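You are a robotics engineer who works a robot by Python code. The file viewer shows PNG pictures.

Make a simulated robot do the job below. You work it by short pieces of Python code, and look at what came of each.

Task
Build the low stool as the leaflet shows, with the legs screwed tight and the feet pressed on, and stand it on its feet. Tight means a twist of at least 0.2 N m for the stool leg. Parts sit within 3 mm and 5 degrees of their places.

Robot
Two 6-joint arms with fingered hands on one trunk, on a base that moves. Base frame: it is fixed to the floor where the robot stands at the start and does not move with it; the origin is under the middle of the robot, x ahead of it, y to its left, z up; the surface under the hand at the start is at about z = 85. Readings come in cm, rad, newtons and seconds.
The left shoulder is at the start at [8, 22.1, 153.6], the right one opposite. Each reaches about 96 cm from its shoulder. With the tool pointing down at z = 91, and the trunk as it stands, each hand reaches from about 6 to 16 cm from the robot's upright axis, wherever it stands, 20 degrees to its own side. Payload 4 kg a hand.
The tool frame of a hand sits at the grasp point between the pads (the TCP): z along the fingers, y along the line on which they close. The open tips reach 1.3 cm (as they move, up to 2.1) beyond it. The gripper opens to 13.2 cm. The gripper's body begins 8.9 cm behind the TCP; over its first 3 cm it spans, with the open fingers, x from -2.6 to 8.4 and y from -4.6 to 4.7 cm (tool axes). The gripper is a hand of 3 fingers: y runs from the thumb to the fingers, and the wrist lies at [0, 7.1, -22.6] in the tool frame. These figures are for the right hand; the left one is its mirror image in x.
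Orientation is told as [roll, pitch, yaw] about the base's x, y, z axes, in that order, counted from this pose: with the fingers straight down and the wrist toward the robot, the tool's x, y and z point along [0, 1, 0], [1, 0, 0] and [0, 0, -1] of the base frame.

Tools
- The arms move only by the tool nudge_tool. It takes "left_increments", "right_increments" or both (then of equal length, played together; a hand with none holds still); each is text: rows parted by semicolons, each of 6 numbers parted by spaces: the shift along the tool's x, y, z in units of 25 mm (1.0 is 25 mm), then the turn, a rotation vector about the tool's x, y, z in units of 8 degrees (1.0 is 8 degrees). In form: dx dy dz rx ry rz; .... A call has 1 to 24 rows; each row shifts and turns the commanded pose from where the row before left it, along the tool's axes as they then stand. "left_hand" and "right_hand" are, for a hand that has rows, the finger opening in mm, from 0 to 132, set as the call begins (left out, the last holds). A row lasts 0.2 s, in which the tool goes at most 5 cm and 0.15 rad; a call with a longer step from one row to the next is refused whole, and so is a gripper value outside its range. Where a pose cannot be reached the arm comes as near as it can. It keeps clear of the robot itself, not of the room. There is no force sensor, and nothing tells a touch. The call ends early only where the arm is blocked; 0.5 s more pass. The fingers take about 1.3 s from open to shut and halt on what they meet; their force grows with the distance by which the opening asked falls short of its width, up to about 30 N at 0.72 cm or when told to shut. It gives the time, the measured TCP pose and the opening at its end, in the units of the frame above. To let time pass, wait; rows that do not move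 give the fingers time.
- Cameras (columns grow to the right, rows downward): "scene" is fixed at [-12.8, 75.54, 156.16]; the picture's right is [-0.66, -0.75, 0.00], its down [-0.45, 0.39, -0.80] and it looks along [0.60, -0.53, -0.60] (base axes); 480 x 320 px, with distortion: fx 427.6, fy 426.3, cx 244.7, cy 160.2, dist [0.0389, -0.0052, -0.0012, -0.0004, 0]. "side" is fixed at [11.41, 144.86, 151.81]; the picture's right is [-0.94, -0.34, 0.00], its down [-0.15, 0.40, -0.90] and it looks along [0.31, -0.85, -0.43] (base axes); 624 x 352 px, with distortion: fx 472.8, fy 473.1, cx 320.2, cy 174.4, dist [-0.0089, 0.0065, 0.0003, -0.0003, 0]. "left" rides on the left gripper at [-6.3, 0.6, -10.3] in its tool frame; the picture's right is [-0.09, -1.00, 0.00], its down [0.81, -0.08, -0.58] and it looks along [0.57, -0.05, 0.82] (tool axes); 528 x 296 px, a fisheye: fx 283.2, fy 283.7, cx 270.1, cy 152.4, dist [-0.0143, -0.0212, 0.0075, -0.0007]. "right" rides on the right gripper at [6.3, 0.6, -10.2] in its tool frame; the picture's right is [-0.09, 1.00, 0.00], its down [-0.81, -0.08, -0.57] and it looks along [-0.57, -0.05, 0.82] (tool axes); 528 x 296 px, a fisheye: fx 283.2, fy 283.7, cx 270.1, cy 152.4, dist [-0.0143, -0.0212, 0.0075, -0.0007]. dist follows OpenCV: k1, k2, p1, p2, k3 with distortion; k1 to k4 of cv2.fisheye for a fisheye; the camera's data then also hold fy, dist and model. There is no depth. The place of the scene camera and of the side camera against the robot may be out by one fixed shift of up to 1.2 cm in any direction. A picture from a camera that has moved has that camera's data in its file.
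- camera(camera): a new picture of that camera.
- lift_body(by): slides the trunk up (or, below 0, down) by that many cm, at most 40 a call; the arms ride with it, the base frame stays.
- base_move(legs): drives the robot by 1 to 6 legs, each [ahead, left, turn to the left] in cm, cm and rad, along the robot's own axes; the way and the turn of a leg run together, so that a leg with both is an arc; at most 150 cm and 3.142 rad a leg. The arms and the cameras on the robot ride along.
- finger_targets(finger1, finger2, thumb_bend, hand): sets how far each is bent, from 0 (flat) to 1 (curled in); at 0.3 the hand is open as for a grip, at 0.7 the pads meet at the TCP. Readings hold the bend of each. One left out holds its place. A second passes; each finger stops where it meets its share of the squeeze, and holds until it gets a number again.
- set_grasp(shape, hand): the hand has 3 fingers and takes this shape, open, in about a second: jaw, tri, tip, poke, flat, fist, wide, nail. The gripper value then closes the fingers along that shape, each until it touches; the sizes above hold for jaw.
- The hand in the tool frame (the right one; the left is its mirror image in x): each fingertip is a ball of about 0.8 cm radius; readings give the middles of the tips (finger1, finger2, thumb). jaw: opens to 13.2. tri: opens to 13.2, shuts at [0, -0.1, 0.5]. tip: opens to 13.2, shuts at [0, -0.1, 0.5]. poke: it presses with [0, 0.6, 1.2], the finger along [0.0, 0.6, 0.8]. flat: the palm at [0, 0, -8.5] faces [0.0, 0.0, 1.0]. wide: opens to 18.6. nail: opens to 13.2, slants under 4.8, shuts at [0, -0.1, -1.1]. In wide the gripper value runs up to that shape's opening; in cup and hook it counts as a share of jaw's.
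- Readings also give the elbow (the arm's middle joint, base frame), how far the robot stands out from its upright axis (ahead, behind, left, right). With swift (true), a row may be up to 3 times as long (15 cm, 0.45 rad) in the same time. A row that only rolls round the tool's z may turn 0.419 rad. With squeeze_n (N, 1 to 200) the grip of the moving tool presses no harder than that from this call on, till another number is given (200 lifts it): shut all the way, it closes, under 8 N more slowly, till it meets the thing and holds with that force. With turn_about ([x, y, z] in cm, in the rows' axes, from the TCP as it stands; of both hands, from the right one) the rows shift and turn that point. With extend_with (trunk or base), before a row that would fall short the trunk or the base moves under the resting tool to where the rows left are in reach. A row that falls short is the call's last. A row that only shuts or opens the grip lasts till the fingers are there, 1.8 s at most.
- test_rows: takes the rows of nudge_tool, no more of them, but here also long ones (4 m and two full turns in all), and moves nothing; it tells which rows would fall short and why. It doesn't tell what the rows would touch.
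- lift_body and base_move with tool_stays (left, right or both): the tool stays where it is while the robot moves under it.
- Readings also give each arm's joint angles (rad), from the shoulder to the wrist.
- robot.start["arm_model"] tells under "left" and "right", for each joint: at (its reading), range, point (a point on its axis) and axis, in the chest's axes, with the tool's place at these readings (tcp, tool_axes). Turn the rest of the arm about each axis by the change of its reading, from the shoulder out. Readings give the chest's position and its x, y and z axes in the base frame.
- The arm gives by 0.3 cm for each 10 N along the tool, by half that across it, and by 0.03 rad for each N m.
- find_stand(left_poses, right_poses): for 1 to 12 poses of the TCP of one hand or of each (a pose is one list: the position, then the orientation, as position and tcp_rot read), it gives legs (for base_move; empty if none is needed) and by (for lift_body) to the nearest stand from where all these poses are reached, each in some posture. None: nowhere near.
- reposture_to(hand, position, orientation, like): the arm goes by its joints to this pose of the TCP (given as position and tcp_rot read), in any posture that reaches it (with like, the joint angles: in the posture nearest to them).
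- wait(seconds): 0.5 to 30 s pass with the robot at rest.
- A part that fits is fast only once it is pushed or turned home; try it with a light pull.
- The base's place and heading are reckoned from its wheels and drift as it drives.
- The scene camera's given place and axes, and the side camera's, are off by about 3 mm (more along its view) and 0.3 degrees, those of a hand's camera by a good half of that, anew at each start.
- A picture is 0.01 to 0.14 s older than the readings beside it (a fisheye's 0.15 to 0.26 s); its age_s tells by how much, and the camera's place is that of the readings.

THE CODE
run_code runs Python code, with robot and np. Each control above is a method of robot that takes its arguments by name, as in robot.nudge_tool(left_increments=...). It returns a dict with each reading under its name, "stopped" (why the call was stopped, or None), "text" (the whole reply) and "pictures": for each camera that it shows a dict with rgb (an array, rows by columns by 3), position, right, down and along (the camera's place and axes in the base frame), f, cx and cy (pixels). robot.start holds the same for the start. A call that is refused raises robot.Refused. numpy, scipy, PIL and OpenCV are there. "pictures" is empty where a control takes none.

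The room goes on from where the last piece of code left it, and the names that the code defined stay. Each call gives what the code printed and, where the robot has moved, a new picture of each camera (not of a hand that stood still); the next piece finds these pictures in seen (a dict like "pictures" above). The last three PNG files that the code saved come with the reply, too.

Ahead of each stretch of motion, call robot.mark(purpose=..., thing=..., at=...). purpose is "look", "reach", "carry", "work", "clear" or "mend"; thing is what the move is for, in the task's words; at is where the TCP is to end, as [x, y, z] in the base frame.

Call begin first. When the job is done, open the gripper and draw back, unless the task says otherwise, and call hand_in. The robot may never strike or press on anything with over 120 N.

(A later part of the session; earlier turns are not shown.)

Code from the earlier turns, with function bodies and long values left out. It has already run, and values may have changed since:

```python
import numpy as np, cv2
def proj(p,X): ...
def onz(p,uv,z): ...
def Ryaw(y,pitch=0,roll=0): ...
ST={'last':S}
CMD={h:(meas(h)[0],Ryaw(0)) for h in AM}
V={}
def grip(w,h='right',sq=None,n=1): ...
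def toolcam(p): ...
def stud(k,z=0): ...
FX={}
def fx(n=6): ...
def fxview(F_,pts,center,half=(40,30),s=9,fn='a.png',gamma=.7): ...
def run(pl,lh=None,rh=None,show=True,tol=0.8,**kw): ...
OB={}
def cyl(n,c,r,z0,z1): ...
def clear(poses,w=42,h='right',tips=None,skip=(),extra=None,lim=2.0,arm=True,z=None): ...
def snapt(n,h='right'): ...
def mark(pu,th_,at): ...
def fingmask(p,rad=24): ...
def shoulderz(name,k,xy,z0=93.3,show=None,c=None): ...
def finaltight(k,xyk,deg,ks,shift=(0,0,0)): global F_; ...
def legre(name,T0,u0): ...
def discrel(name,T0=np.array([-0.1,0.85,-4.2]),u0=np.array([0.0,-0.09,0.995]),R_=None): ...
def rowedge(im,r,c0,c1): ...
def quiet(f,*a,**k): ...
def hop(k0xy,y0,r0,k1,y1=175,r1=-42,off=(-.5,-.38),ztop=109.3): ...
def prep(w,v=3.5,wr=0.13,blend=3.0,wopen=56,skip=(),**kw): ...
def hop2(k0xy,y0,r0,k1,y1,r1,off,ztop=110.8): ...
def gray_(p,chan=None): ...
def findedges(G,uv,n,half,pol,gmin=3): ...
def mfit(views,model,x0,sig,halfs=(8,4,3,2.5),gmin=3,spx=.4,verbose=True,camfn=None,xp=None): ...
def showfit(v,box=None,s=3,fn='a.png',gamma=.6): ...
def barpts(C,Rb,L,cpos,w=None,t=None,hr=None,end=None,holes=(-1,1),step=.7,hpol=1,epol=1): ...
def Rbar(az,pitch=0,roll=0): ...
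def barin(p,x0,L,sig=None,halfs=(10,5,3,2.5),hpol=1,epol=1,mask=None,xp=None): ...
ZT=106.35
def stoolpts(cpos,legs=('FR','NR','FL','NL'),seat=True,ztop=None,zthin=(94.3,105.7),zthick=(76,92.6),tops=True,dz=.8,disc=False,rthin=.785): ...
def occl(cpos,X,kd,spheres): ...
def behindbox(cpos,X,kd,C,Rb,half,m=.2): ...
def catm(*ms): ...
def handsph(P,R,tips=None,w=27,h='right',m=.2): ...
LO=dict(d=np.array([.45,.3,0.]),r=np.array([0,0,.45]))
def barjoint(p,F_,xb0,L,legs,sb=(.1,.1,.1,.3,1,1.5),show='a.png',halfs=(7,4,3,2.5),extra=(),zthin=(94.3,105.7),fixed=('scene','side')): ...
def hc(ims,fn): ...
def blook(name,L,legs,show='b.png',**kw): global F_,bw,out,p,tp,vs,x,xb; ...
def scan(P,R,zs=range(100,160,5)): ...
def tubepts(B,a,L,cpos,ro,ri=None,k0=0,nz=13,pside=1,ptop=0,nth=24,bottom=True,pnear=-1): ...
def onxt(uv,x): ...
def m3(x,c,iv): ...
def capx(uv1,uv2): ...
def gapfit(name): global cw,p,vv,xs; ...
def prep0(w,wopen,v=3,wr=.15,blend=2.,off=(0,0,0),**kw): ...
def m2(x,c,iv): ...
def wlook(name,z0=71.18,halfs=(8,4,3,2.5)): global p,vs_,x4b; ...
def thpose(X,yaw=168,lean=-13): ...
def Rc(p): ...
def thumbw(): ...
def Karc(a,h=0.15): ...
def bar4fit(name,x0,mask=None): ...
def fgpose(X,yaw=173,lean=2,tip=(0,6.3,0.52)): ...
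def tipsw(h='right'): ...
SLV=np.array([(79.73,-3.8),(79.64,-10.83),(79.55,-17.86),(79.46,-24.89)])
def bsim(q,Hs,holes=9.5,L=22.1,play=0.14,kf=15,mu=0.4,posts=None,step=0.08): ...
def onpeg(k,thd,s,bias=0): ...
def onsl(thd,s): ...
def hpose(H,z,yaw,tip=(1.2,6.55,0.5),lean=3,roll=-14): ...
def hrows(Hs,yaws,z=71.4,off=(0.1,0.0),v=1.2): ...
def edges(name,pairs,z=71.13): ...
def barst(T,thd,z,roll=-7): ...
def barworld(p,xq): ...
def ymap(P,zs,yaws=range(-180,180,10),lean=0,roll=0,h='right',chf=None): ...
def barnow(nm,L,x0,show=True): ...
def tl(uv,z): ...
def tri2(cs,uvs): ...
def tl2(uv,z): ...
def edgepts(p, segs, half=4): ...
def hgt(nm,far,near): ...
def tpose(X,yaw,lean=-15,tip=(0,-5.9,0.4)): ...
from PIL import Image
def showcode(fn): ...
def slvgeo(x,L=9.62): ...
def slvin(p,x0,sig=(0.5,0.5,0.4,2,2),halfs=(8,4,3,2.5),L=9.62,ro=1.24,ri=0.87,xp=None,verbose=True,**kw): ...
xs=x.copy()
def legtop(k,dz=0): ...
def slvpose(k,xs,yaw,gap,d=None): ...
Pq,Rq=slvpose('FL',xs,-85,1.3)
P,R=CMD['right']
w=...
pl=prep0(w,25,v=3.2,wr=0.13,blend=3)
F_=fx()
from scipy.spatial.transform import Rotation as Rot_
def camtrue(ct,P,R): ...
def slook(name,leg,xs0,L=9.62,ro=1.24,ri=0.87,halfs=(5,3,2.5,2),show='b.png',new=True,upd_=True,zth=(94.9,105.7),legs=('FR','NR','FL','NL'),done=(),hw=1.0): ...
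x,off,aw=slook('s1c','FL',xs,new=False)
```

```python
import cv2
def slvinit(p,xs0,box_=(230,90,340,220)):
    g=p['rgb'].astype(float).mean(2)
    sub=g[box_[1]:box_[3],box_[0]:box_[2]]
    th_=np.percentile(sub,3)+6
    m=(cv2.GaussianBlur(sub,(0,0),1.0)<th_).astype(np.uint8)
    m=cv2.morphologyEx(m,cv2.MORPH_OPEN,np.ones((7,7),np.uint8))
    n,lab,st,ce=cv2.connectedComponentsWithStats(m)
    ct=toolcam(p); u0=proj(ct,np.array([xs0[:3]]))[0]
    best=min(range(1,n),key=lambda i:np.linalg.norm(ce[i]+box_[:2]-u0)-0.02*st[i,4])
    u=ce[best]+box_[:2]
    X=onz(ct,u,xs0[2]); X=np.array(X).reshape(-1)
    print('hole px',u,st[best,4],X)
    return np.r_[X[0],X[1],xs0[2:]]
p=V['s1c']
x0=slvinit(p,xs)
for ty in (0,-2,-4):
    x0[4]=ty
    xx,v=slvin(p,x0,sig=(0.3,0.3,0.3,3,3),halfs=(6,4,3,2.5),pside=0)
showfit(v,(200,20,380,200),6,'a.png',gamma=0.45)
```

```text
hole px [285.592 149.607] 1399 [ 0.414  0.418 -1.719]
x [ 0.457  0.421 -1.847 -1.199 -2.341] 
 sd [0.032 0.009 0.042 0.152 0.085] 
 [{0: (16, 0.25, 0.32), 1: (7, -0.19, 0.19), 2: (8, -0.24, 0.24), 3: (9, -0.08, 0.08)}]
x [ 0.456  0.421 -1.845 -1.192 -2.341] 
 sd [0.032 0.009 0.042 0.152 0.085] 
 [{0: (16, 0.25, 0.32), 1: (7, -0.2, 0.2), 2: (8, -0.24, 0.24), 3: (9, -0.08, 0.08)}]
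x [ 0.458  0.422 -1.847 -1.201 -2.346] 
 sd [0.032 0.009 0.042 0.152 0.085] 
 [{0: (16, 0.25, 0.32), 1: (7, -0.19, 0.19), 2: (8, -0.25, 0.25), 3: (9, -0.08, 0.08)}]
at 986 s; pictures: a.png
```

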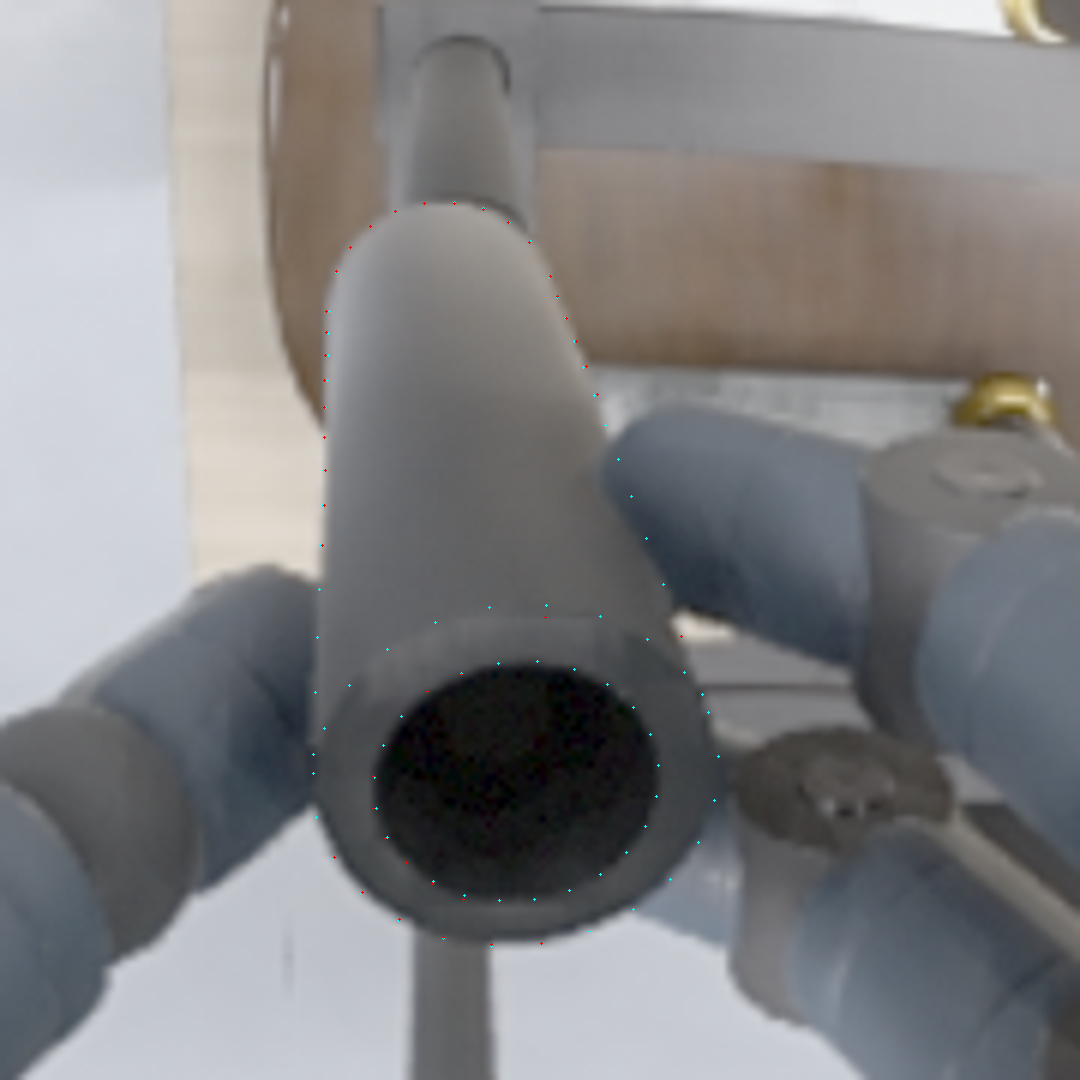

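```python
def slvin(p,x0,sig=(0.5,0.5,0.4,2,2),halfs=(8,4,3,2.5),L=9.62,ro=1.24,ri=0.87,xp=None,verbose=True,mrad=10,**kw):
    ct=toolcam(p)
    def model(x,c,iv):
        Tp,B,a=slvgeo(x,L)
        return tubepts(B,a,L,np.array(c['position']),ro,ri,**kw)
    v=dict(p=p,c=ct,mask=fingmask(p,mrad))
    out=mfit([v],model,x0,sig,halfs=halfs,xp=xp,verbose=verbose,gmin=1.5)
    return out[0],v
FXO=np.array([1.3,0.7,0.8,0.3])
def slook(name,leg,xs0,L=9.62,ro=1.24,ri=0.87,halfs=(5,3,2.5,2),show='b.png',new=True,upd_=True,zth=(94.9,105.7),legs=('FR','NR','FL','NL'),done=(),hw=1.0,init=True):
    p=snapt(name) if new else V[name]
    F_=fx()
    if init: xs0=slvinit(p,xs0)
    xs_,v0=slvin(p,xs0,sig=(0.3,0.3,0.3,3,3),L=L,ro=ro,ri=ri,verbose=False,halfs=(7,4,3,2.5),pside=0)
    ct=toolcam(p); P,R=p['tcp']
    hsp=handsph(P+LO['d'],R,p['tips'])
    def pose(x):
        return P+x[5:8], Rot_.from_rotvec(np.radians(x[8:11])).as_matrix()@R
    def camfn(x,c,iv):
        if iv==0:
            return camtrue(ct,*pose(x))
        c=dict(c); j=11+2*(iv-1); c['cx']=c['cx']+x[j]; c['cy']=c['cy']+x[j+1]; return c
    def model(x,c,iv):
        Pt,Rt=pose(x); Tp,B,a=slvgeo(x[:5],L)
        Bw=Pt+Rt@B; aw=Rt@a; cp=np.array(c['position'])
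        m1=tubepts(Bw,aw,L,cp,ro,ri if iv==0 else None,k0=0,pside=0)
        m2=stoolpts(cp,legs=tuple(k for k in legs if k not in done),seat=False,zthin=zth)
        X,Tn,Ou,pol,kd=m2
        kd=np.array(kd).copy()
        v=np.array(X)-cp; Ln=np.linalg.norm(v,axis=1); v=v/Ln[:,None]
        for s_ in np.arange(0.7,L,0.6):
            s=Bw+aw*s_; t=v@(s-cp); dd=np.linalg.norm(s-cp-v*t[:,None],axis=1)
            kd[(dd<ro+0.1)&(t<Ln)]=-1
        if iv==0: kd=occl(cp,np.array(X),kd,hsp)
        m=catm(m1,(X,Tn,Ou,pol,kd))
        if iv>0: m=(*m[:4],occl(cp,m[0],m[4],hsp))
        return m
    views=[dict(p=p,c=camtrue(ct,P+LO['d'],R),mask=fingmask(p,10),w=hw)]+[dict(p=F_[k],c=FX[k],hs=0.5,w=0.7) for k in ('scene','side')]
    x0=np.r_[xs_,LO['d'],LO['r'],FXO]
    sig=np.r_[0.1,0.1,0.12,0.6,0.6,0.3,0.3,0.25,0.3,0.3,0.4,0.5,0.5,0.5,0.5]
    x,sd=mfit(views,model,x0,sig,halfs=halfs,camfn=camfn,verbose=False,gmin=2)[:2]
    Pt,Rt=pose(x); Tp,B,a=slvgeo(x[:5],L); Bw=Pt+Rt@B; aw=Rt@a
    off=Bw-legtop(leg)
    print('hand only',np.round(xs_,2),'tips',p['tips'])
    print('in tool',np.round(x[:5],2),'true-read',np.round(x[5:11],2),'sd',np.round(sd[5:8],2),'fx',np.round(x[11:],2))
    print('bottom - leg top',np.round(off,2),'tilt deg (x,y)',np.round(np.degrees(aw[:2]),2))
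    if upd_: LO['d']=0.3*LO['d']+0.7*x[5:8]
    if show:
        ims=[]
        for iv,v in enumerate(views):
            u=proj(v['cfit'],np.array([legtop(leg,0)]))[0]
            if iv==0: b=(190,0,390,200); s=4
            else: b=(int(u[0])-20,max(0,int(u[1])-45),int(u[0])+20,max(0,int(u[1])-45)+80); s=10
            showfit(v,b,s,'t%d.png'%iv); ims.append(np.array(Image.open('t%d.png'%iv).convert('RGB')))
        H=max(i.shape[0] for i in ims)
        import os
        for iv in range(3): os.remove('t%d.png'%iv)
        Image.fromarray(np.hstack([np.pad(i,((0,H-i.shape[0]),(0,0),(0,0))) for i in ims])).save(show)
    return x,off,aw
x,off,aw=slook('s1c','FL',xx,new=False)
```

```text
hole px [285.592 149.607] 1399 [ 0.504  0.418 -1.847]
hand only [ 0.46  0.43 -1.86 -1.21 -2.38] tips [[1.23, 1.89, 0.48], [-1.14, 0.86, 0.44], [-0.03, -1.4, 0.34]]
in tool [ 0.46  0.43 -1.85 -1.18 -2.36] true-read [ 0.52  0.19  0.14  0.21 -0.05  0.31] sd [0.03 0.02 0.04] fx [1.32 0.91 0.85 0.31]
bottom - leg top [-0.08  0.21  1.45] tilt deg (x,y) [ 0.96 -2.89]
at 986 s; pictures: b.png
```

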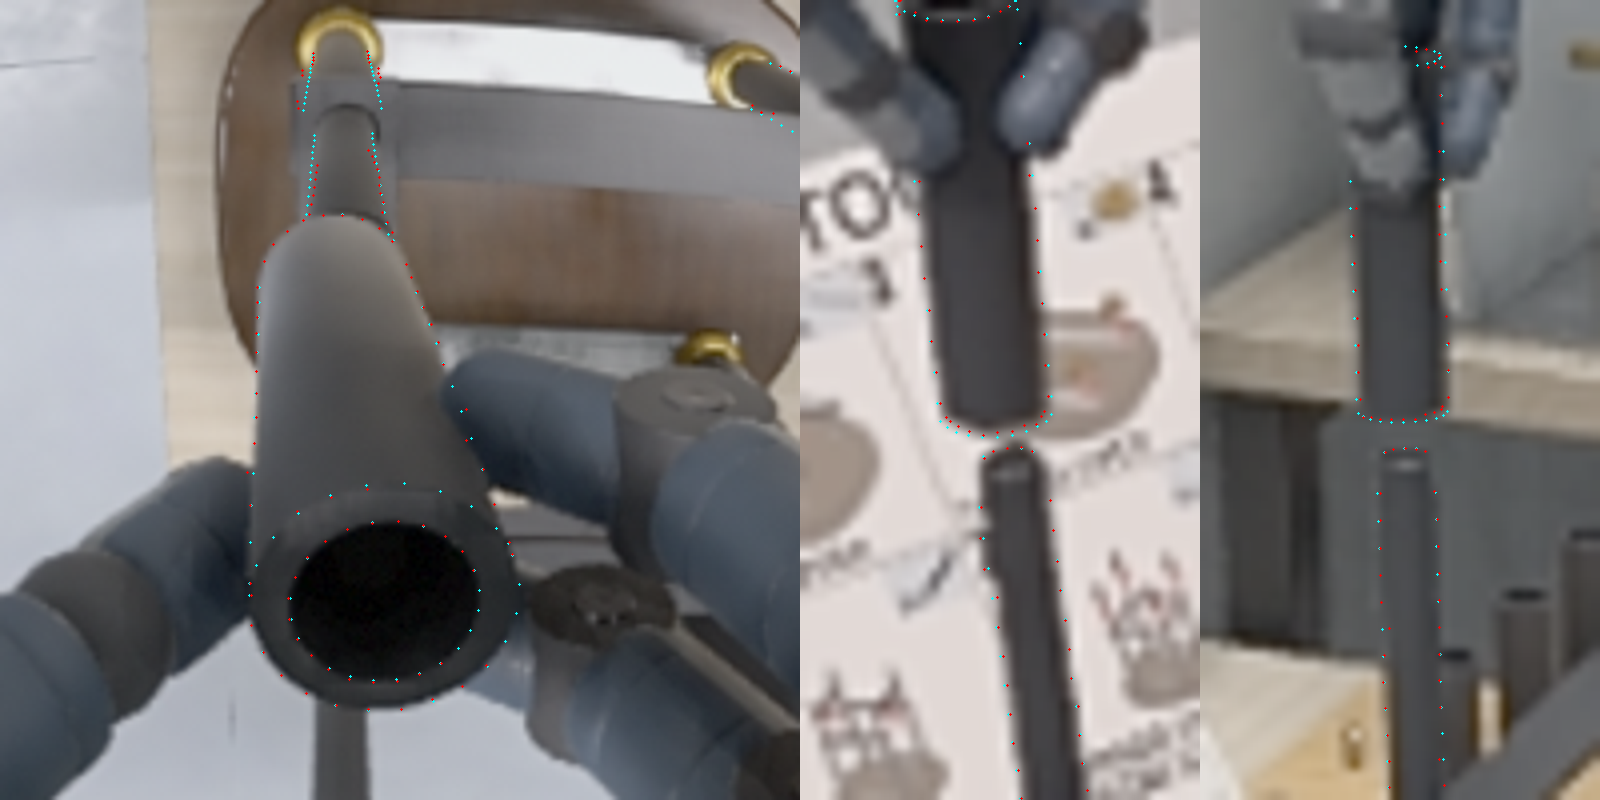

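```python
def scorr(x,off,aw,gap,L=9.62,kr=1.0):
    P,R=CMD['right']
    Tp,B,a=slvgeo(x[:5],L)
    Q=Rot_.from_rotvec(kr*np.cross(aw,[0,0,1.0])).as_matrix()
    Bw=P+R@B
    Rn=Q@R
    return (Bw-off+np.array([0,0,gap])-Rn@B,Rn)
def ipose(a,b,t):
    Rr=Rot_.from_matrix(b[1]@a[1].T).as_rotvec()
    return (a[0]+(b[0]-a[0])*t,Rot_.from_rotvec(Rr*t).as_matrix()@a[1])
T=scorr(x,off,aw,0.35)
P,R=CMD['right']
r=run({'right':[ipose((P,R),T,0.5),T,T]})
x,off,aw=slook('s1d','FL',x[:5])
```

```text
right [ 60.852  33.837 114.41 ] [  0.974  -2.75  -85.335] err [ 0.06   0.045 -0.179] [-0.273  0.153 -0.333] w 1.55 chestz 148.99 t 986.5
hole px [285.68  149.707] 1392 [ 0.5    0.421 -1.849]
hand only [ 0.47  0.42 -1.87 -1.23 -2.43] tips [[1.23, 1.89, 0.48], [-1.14, 0.86, 0.44], [-0.03, -1.4, 0.34]]
in tool [ 0.47  0.42 -1.87 -1.21 -2.43] true-read [0.43 0.19 0.1  0.66 0.46 0.54] sd [0.03 0.02 0.04] fx [1.33 1.21 0.85 0.17]
bottom - leg top [-0.08  0.04  0.44] tilt deg (x,y) [ 0.67 -0.32]
at 986 s; pictures: scene, right, side, b.png
```

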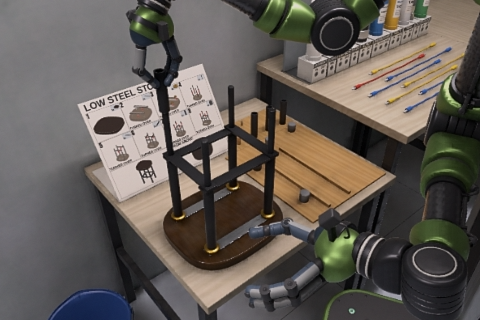

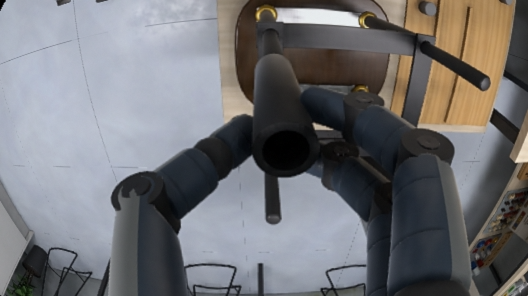

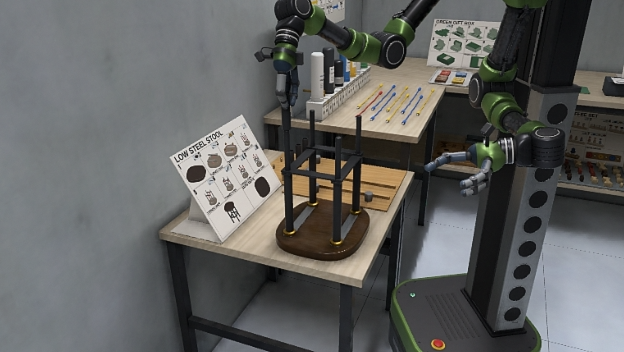

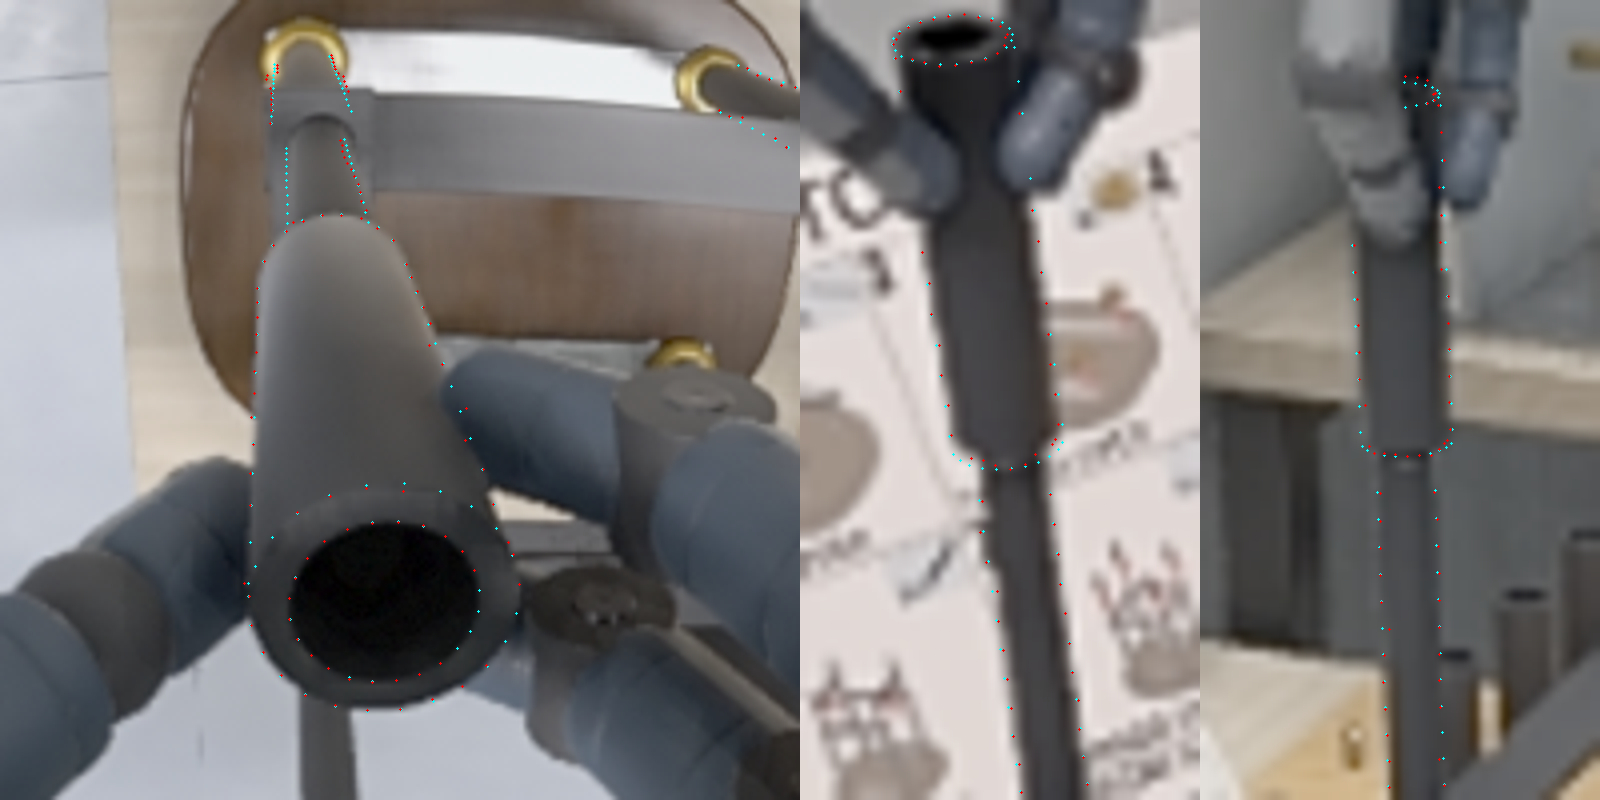

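```python
T=scorr(x,off,aw,0.3)
pl=[(T[0]+np.array([0,0,dz]),T[1]) for dz in (0,-0.25,-0.5,-0.8,-1.2,-1.7,-1.7)]
r=run({'right':pl})
x,off,aw=slook('s1e','FL',x[:5],zth=(94.9,104.0))
```

```text
right [ 60.683  33.597 112.52 ] [  1.604  -2.922 -85.221] err [-0.097 -0.195 -0.224] [-0.07   0.184 -0.189] w 1.54 chestz 148.99 t 988.1
hole px [285.657 149.709] 1386 [ 0.517  0.42  -1.873]
hand only [ 0.47  0.42 -1.88 -1.16 -2.39] tips [[1.23, 1.89, 0.48], [-1.22, 0.96, 0.36], [-0.03, -1.4, 0.34]]
in tool [ 0.46  0.42 -1.87 -1.15 -2.39] true-read [ 0.6   0.32 -0.02 -0.02  0.   -0.07] sd [0.02 0.02 0.02] fx [1.3  0.71 0.85 0.27]
bottom - leg top [ 0.06 -0.18 -1.58] tilt deg (x,y) [-0.49  0.51]
at 988 s; pictures: scene, right, side, b.png
```

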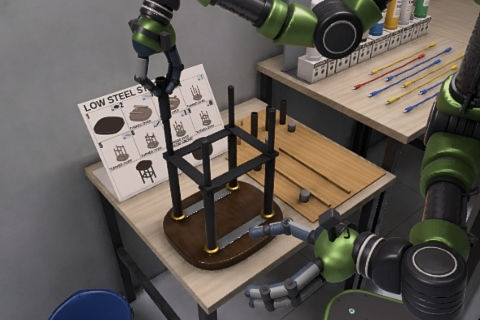

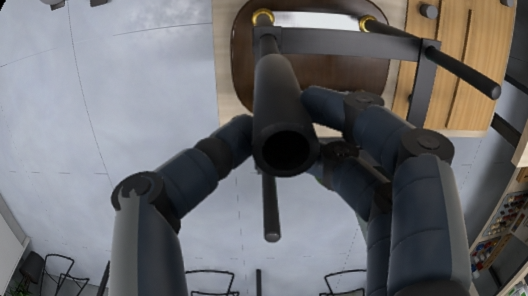

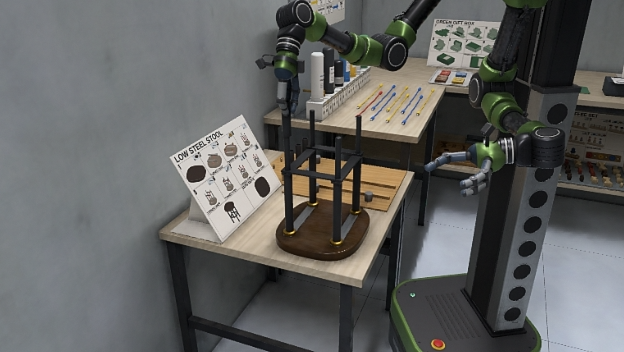

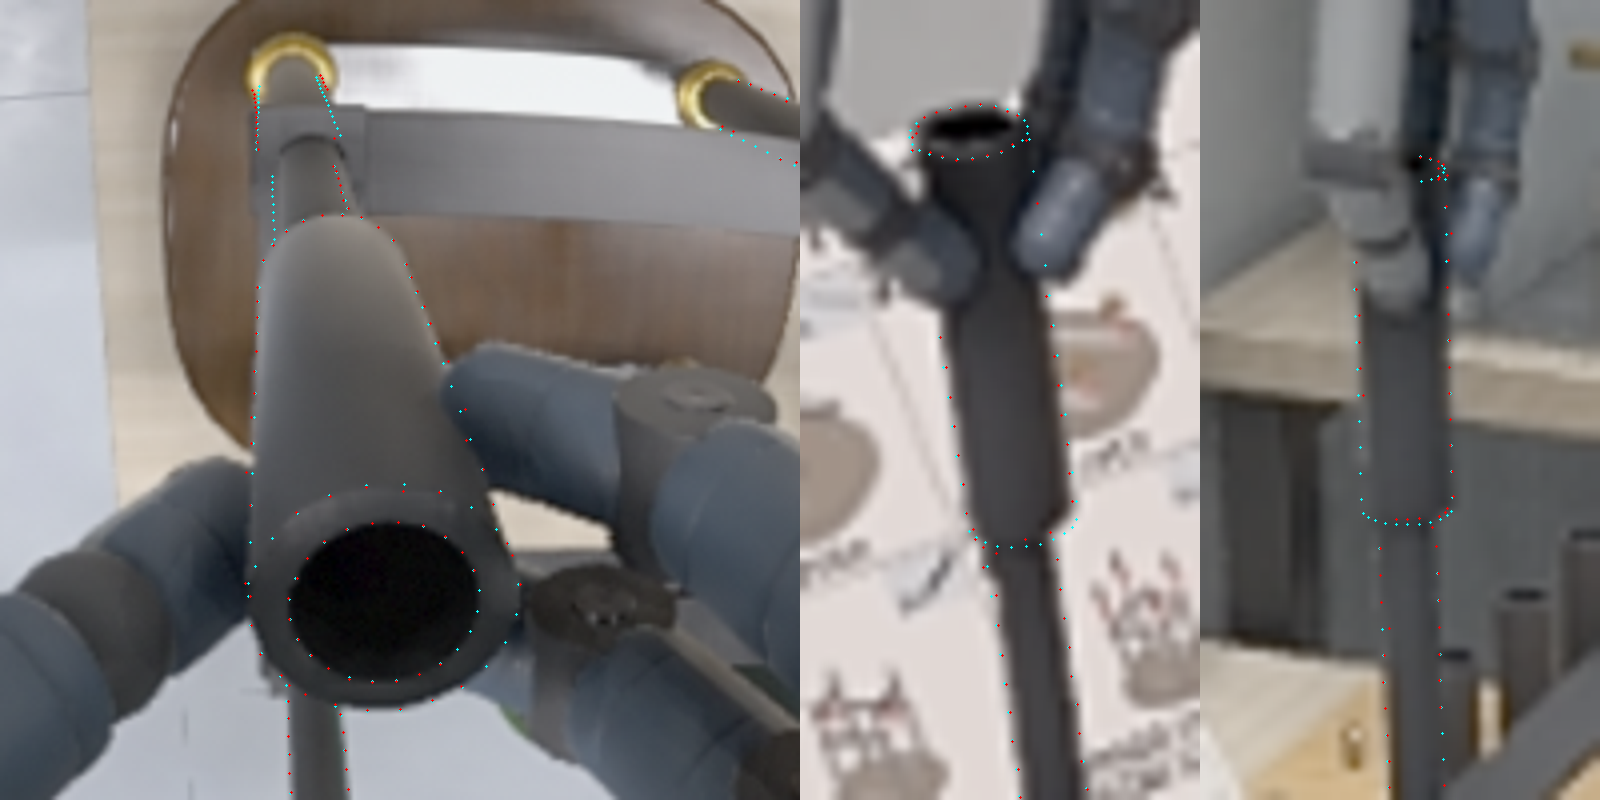

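```python
P,R=CMD['right']
def slide_rows(P,R,D,v=1.6,dxy=(0,0)):
    n=int(np.ceil(D/v))+2
    s=np.r_[0.5,np.ones(n-3),0.6,0.25]; s=np.cumsum(s)/s.sum()
    return [(P+np.array([dxy[0]*min(1,3*t),dxy[1]*min(1,3*t),-D*t]),R) for t in s]
D=(ZT+off[2])-94.4-0.1
print(D)
pl=slide_rows(P,R,D,dxy=(0,0.08))
r=run({'right':pl})
p=snapt('s1f'); print(p['tips'])
F_=fx(); fxview(F_,np.array([legtop('FL')]),legtop('FL',-4),half=(30,45),s=9,fn='a.png')
```

```text
10.27385004588954
right [ 60.792  33.817 102.43 ] [  1.604  -2.922 -85.221] err [ 0.012 -0.054 -0.04 ] [-0.07   0.184 -0.189] w 1.47 chestz 148.99 t 990.3
[[1.23, 1.89, 0.48], [-1.23, 0.89, 0.47], [0.0, -1.24, 0.28]]
at 990 s; pictures: scene, right, side, a.png
```

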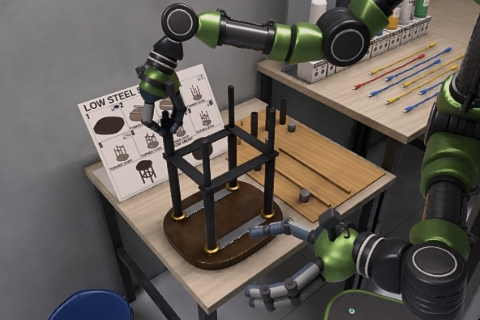

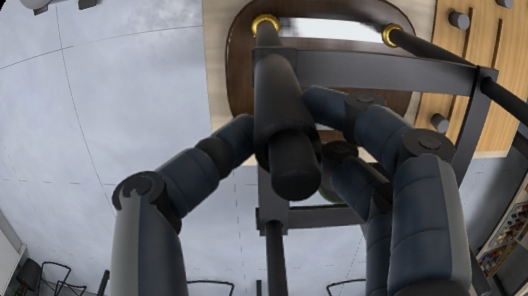

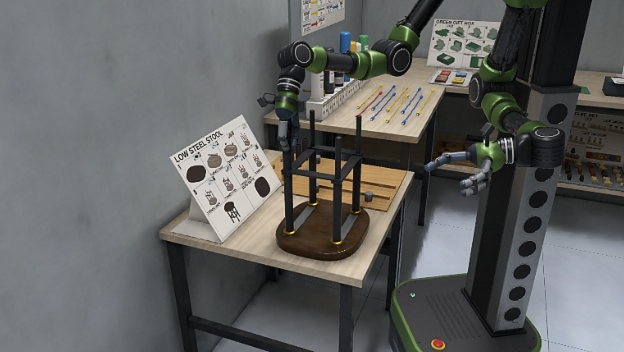

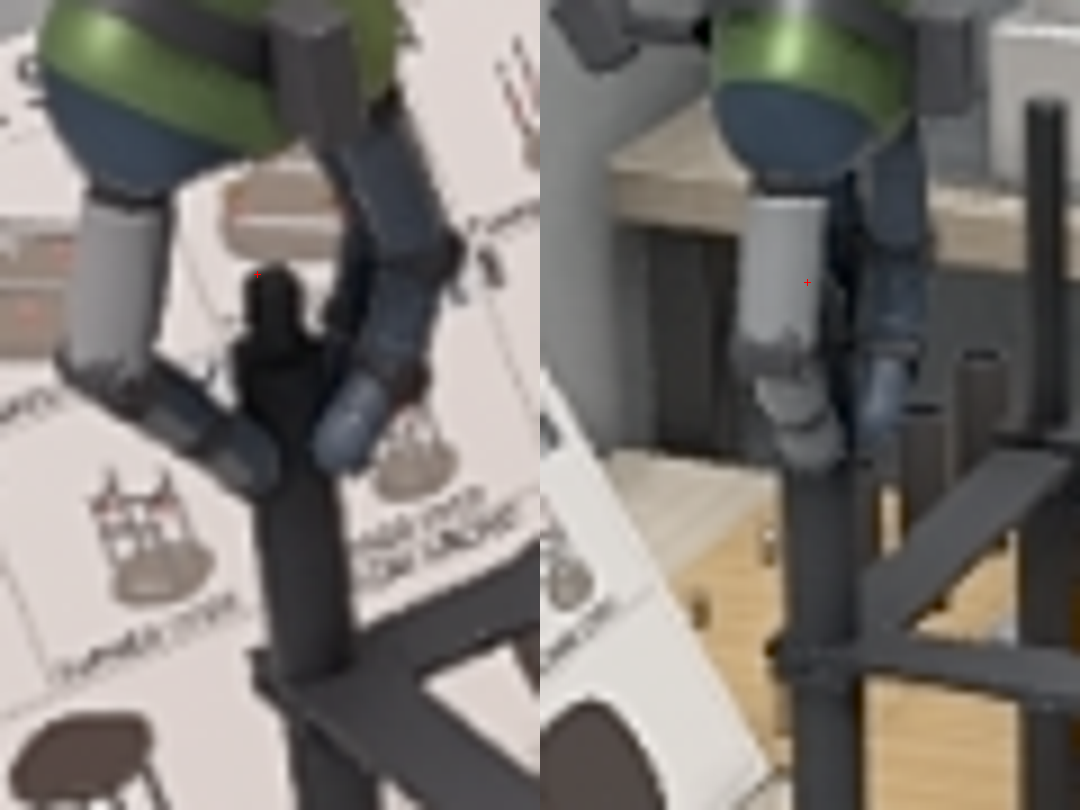

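```python
mark('clear','sleeve',[68,29,107])
cyl('SFL',stud('FL',0)[:2],1.24,94.4,104.1)
P,R=CMD['right']
r=run({'right':[(P,R)]*2},rh=44,show=False)
print(r['right_width'])
mark('reach','sleeve',[79.7,-10.9,78.5])
def shover(i,yaw=-125):
    Rn=Ryaw(yaw)
    return (np.array([SLV[i][0]+0.25,SLV[i][1]+0.1,82.6])-0.15*Rn[:,1],Rn)
w=[(P+np.array([3.0,0.2,2.5]),R),(np.array([70,28,107]),Ryaw(-92)),(np.array([75,8,99]),Ryaw(-110)),(np.array([79.3,-9.5,87.5]),Ryaw(-125)),shover(1)]
pl=prep0(w,44,v=4,wr=0.13,blend=3.5)
```

```text
4.38
rows 18
clear: [('SFL', (0.84, 0, (1.2, 3.1, 0.5))), ('TFL', (1.28, 0, (1.2, 3.1, 0.5))), ('sl2', (1.58, 53, (-1.2, 3.1, 0.5)))]
right n 18 min margin 0.60 maxstep 0.10 bad [] qend [ 0.427  0.388  0.     0.977  0.636 -0.977  2.01 ]
 arm: []
at 992 s; pictures: scene, right, side
```

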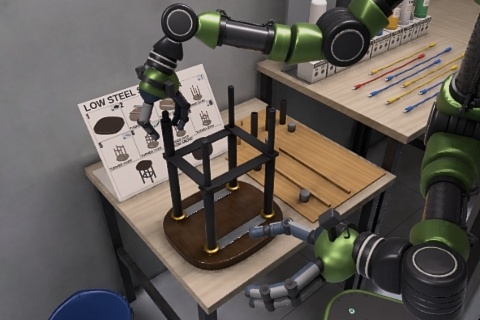

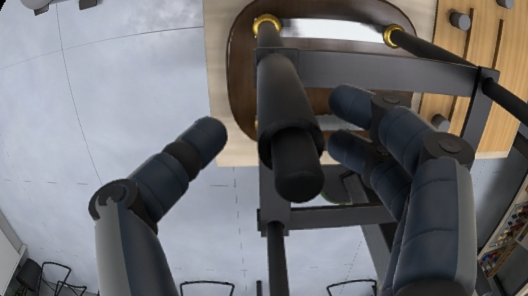

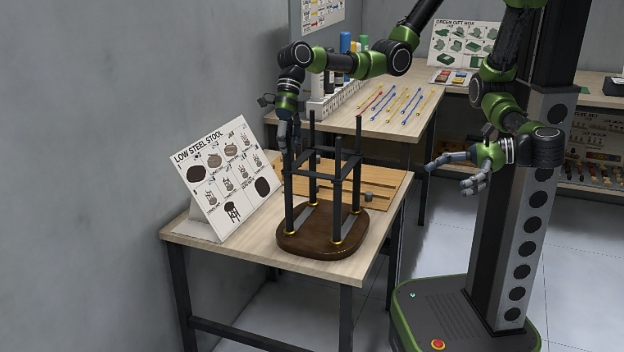

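```python
r=run({'right':pl+[pl[-1]]},rh=44)
p=snapt('s2a')
x,v=slvin(p,[0,0.15,2.3,0,0],halfs=(12,6,3,2.5))
P,R=p['tcp']; Tp,B,a=slvgeo(x); print('top',P+R@Tp,'bot',P+R@B)
showfit(v,(200,20,340,160),6,'a.png')
```

```text
right [ 79.579 -10.874  82.77 ] [   0.229   -0.344 -125.041] err [-0.397 -0.267  0.17 ] [-0.413  0.01  -0.041] w 4.35 chestz 149.19 t 996.6
x [ 0.148 -0.218  2.469  0.031 -0.193] 
 sd [0.018 0.005 0.035 0.106 0.072] 
 [{0: (26, 0.07, 0.16), 1: (24, -0.08, 0.17), 2: (24, 0.03, 0.09), 3: (9, -0.03, 0.05)}]
top [ 79.826 -10.798  80.3  ] bot [ 79.847 -10.844  70.681]
at 997 s; pictures: scene, right, side, a.png
```

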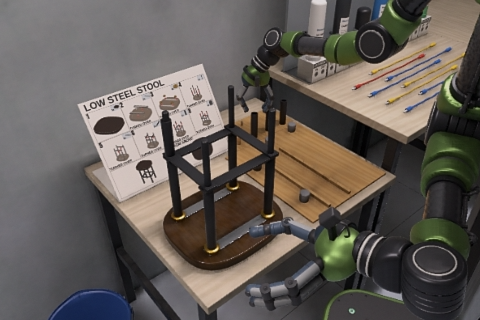

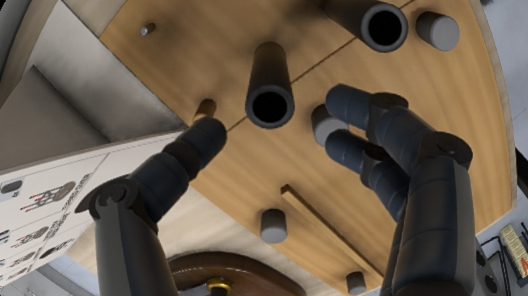

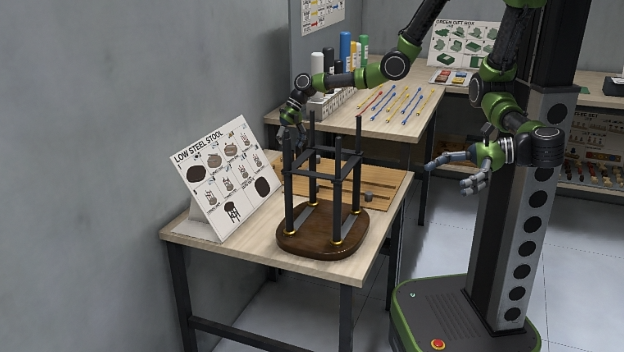

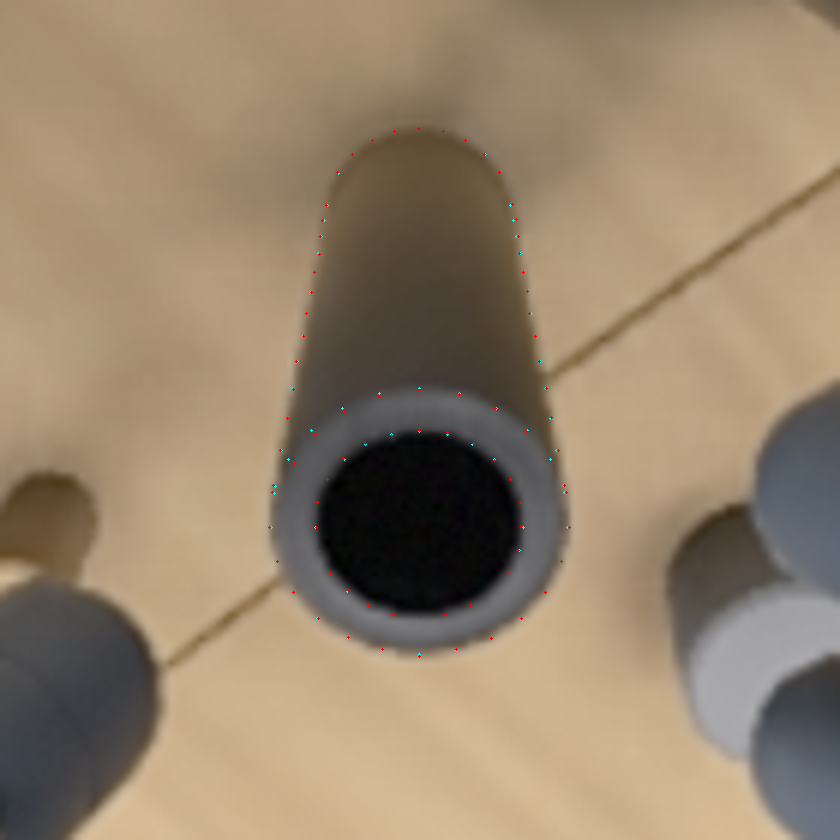

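```python
def sgrip(x,name,prev,dx=0.15,sq=14):
    P,R=CMD['right']; Rm=V[prev]['tcp'][1]
    d=Rm@np.array([x[0]+dx,x[1]-0.2,0]); d[2]=0
    T=P+d+np.array([0,0,-(x[2]+1.8)])
    pl=[(P+d*0.7+np.array([0,0,-0.7]),R),(P+d+np.array([0,0,-2.0]),R),(T+np.array([0,0,0.9]),R),(T+np.array([0,0,0.2]),R),(T,R)]
    clear(pl,44,'right',lim=1.5)
    r=run({'right':pl})
    p=snapt(name+'0'); x0,v=slvin(p,[0,0.15,-1.8,0,0],halfs=(8,4,3,2.5))
    if abs(x0[0])>0.22:
        P,R=CMD['right']; d=Rm@np.array([x0[0],0,0]); d[2]=0
        run({'right':[(P+d,R)]})
    grip(0,'right',sq=sq)
    p=snapt(name); print(p['tcp'][0],p['tips'],ST['last']['right_width'])
    x,v=slvin(p,slvinit(p,np.array([0,0.15,-1.8,0,0])))
    showfit(v,(180,20,380,250),4,'a.png')
    return x
xs=sgrip(x,'s2b','s2a')
```

```text
clear: [('sl2', (0.29, 4, (-1.2, 3.1, 0.5))), ('sl3', (0.98, 4, (1.2, 4.4, -2.0)))]
right [ 80.058 -10.493  78.37 ] [   0.115   -0.344 -125.041] err [-0.402 -0.057  0.039] [-0.347  0.103 -0.041] w 4.35 chestz 149.19 t 997.9
x [-0.08   0.153 -1.751  0.274  2.227] 
 sd [0.029 0.007 0.041 0.137 0.093] 
 [{0: (12, 0.07, 0.76), 1: (10, -0.16, 0.64), 2: (12, -0.04, 0.51), 3: (9, 0.01, 0.19)}]
right [ 80.048 -10.523  78.33 ] [   0.229   -0.344 -125.041] err [-0.412 -0.087 -0.001] [-0.413  0.01  -0.041] w 1.7 chestz 149.19 t 999.7
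tips [[1.21, 1.67, 0.49], [-1.25, 1.54, 0.51], [0.03, -1.37, 0.33]] bend [0.65, 0.65, 0.66]
[ 80.048 -10.523  78.33 ] [[1.21, 1.67, 0.49], [-1.25, 1.54, 0.51], [0.03, -1.37, 0.33]] 1.7
hole px [285.775 164.559] 1132 [-0.218  0.383 -1.8  ]
x [-0.151  0.393 -1.972  0.744 -0.583] 
 sd [0.015 0.004 0.019 0.089 0.062] 
 [{0: (19, 0.05, 0.13), 1: (20, -0.03, 0.13), 2: (21, -0.03, 0.09), 3: (9, 0.0, 0.06)}]
at 1000 s; pictures: scene, right, side, a.png
```

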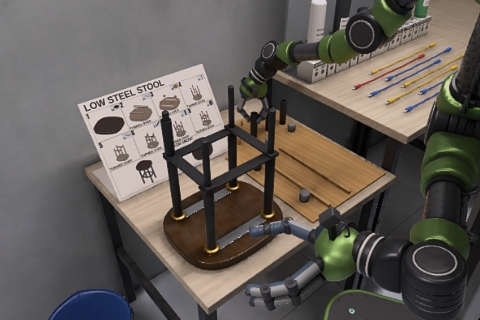

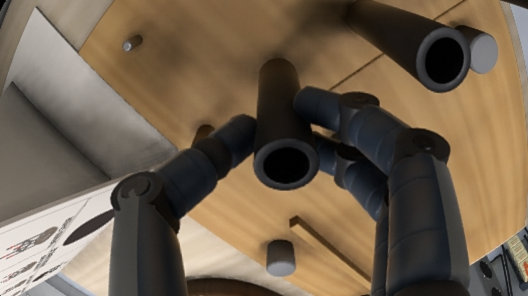

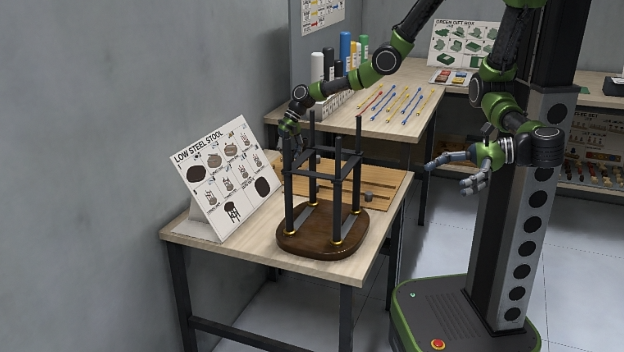

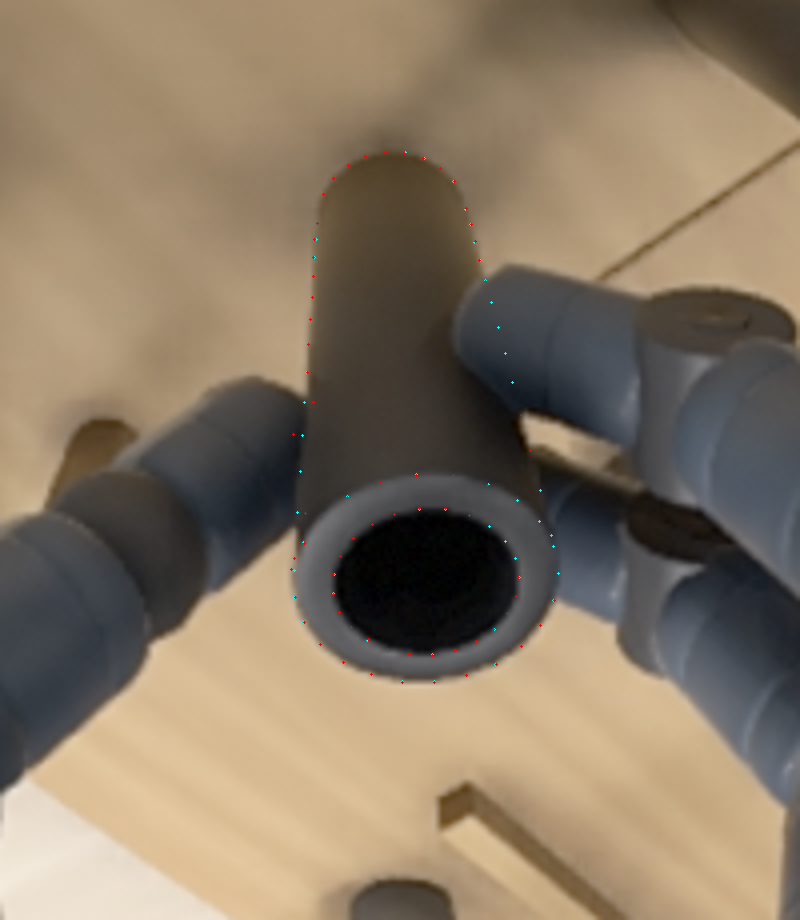

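```python
del OB['sl2']
LO['d']=np.array([0.55,0.22,0.1])
Pq,Rq=slvpose('NL',xs,-78,1.2)
P,R=CMD['right']
mark('carry','sleeve',list(np.round(Pq-np.array([0,0,13]),1)))
w=[(P+np.array([0,0,7.0]),R),(np.array([75,-3,103]),Ryaw(-117)),(np.array([66,9,116.3]),Ryaw(-103)),(Pq+np.array([2.5,-3.0,1.3]),Rq),(Pq+np.array([0,0,0.25]),Rq)]
pl=prep0(w,25,v=3.7,wr=0.13,blend=3)
def slvclear(pl,xs,L=9.62,ro=1.24):
    Tp,B,a=slvgeo(xs,L); m=9
    for i in range(len(pl)-1):
        for t in (0,.25,.5,.75):
            P,R=ipose(pl[i],pl[i+1],t); Bw=P+R@B+np.array([0.55,0.2,-0.1])
            for k in ('FR','NR','FL','NL'):
                lt=legtop(k); dr=np.linalg.norm(Bw[:2]-lt[:2])-ro-1.3; dz=Bw[2]-lt[2]
                c=max(dr,dz)
                if c<m: m=c; arg=(i,k,round(dr,1),round(dz,1))
    print('held part clearance',round(m,2),arg)
slvclear(pl,xs)
for q in pl: print(np.round(q[0],1))
```

```text
rows 24
clear: [('sl3', (1.47, 0, (1.2, 3.9, -2.2)))]
right n 24 min margin 0.18 maxstep 0.16 bad [] qend [-0.626  0.581  0.     1.649  0.399 -1.648  2.659]
 arm: []
held part clearance 1.33 (22, 'NL', np.float64(-2.2), np.float64(1.3))
[ 80.5 -10.4  80. ]
[ 80.5 -10.4  82.5]
[ 80.2 -10.   85.9]
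[79.3 -8.8 89.1]
[78.3 -7.5 92.3]
[77.3 -6.2 95.5]
[76.3 -4.8 98.6]
[ 75.3  -3.4 101.8]
[ 74.   -1.6 104.5]
[ 72.4   0.5 106.9]
[ 70.8   2.7 109.3]
[ 69.2   4.8 111.6]
[ 67.5   6.9 114. ]
[ 65.7   9.3 115.9]
[ 63.6  12.1 116.3]
[ 61.3  14.9 116.3]
[ 59.1  17.7 116.3]
[ 56.9  20.5 116.3]
[ 54.7  23.3 116.4]
[ 52.5  26.2 116.4]
[ 50.3  29.  116.4]
[ 48.3  31.4 116.2]
[ 47.   33.  115.7]
[ 46.2  33.9 115.3]
at 1000 s; pictures: none, as the robot has not moved
```

```python
r=run({'right':pl},rh=0,squeeze_n=15)
x,off,aw=slook('s2c','NL',xs,done=('FL',))
```

```text
right [ 46.181  34.199 115.16 ] [ -0.917  -0.859 -78.231] err [-0.047  0.252 -0.182] [-0.306  0.112 -0.237] w 1.6 chestz 149.11 t 1005.3
hole px [285.605 164.193] 1244 [-0.067  0.378 -1.972]
hand only [-0.12  0.37 -1.95  0.38 -1.09] tips [[1.19, 1.64, 0.54], [-1.25, 1.54, 0.51], [0.03, -1.5, 0.31]]
in tool [-0.12  0.37 -1.95  0.41 -1.06] true-read [ 0.5   0.3   0.02 -0.    0.15 -0.1 ] sd [0.02 0.02 0.04] fx [1.3  0.54 0.82 0.59]
bottom - leg top [-0.17  0.38  1.17] tilt deg (x,y) [ 0.68 -0.09]
at 1005 s; pictures: scene, right, side, b.png
```

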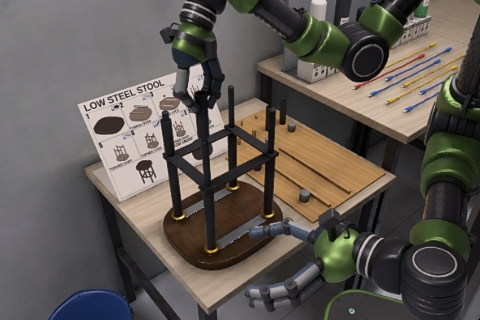

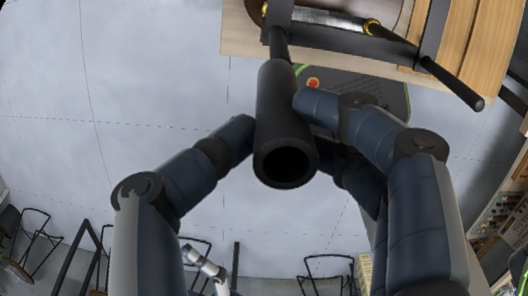

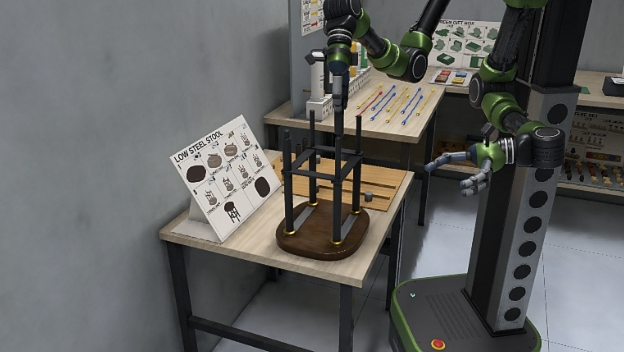

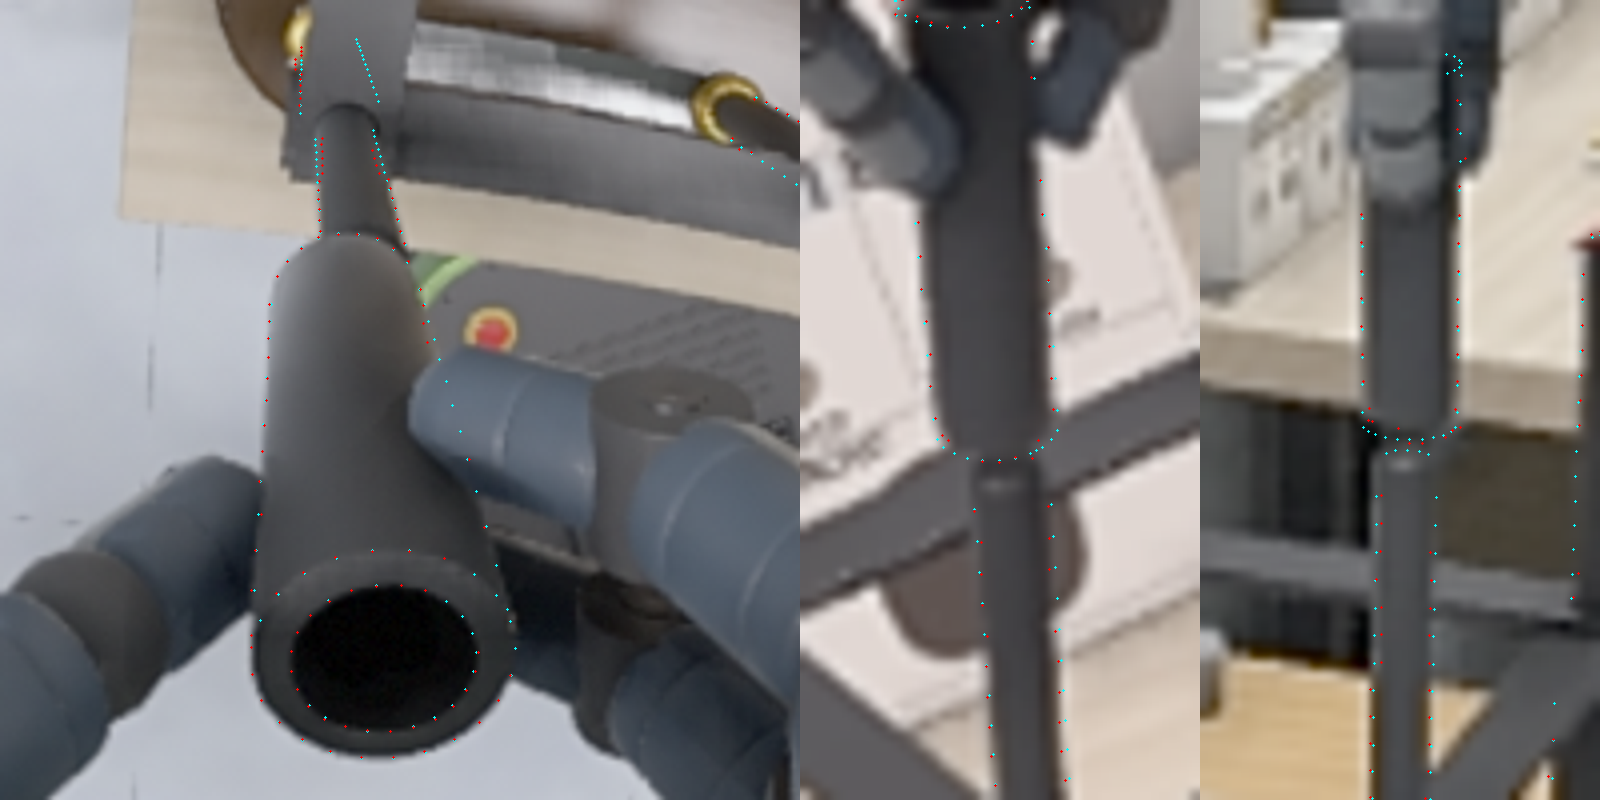

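```python
T=scorr(x,off,aw,0.35)
P,R=CMD['right']
r=run({'right':[ipose((P,R),T,0.6),T,T]})
x,off,aw=slook('s2d','NL',x[:5],done=('FL',))
```

```text
right [ 46.263  33.679 114.31 ] [ -0.229  -0.802 -78.116] err [-0.046  0.104 -0.208] [-0.013  0.131 -0.114] w 1.6 chestz 149.11 t 1007.0
hole px [285.738 164.178] 1237 [-0.08   0.383 -1.955]
hand only [-0.12  0.37 -1.95  0.34 -1.17] tips [[1.19, 1.64, 0.54], [-1.25, 1.54, 0.51], [0.03, -1.5, 0.31]]
in tool [-0.12  0.37 -1.94  0.37 -1.16] true-read [ 0.54  0.25  0.   -0.33  0.09  0.13] sd [0.02 0.02 0.02] fx [1.31 0.55 0.82 0.54]
bottom - leg top [ 0.03 -0.19  0.3 ] tilt deg (x,y) [ 0.02 -0.05]
at 1007 s; pictures: scene, right, side, b.png
```

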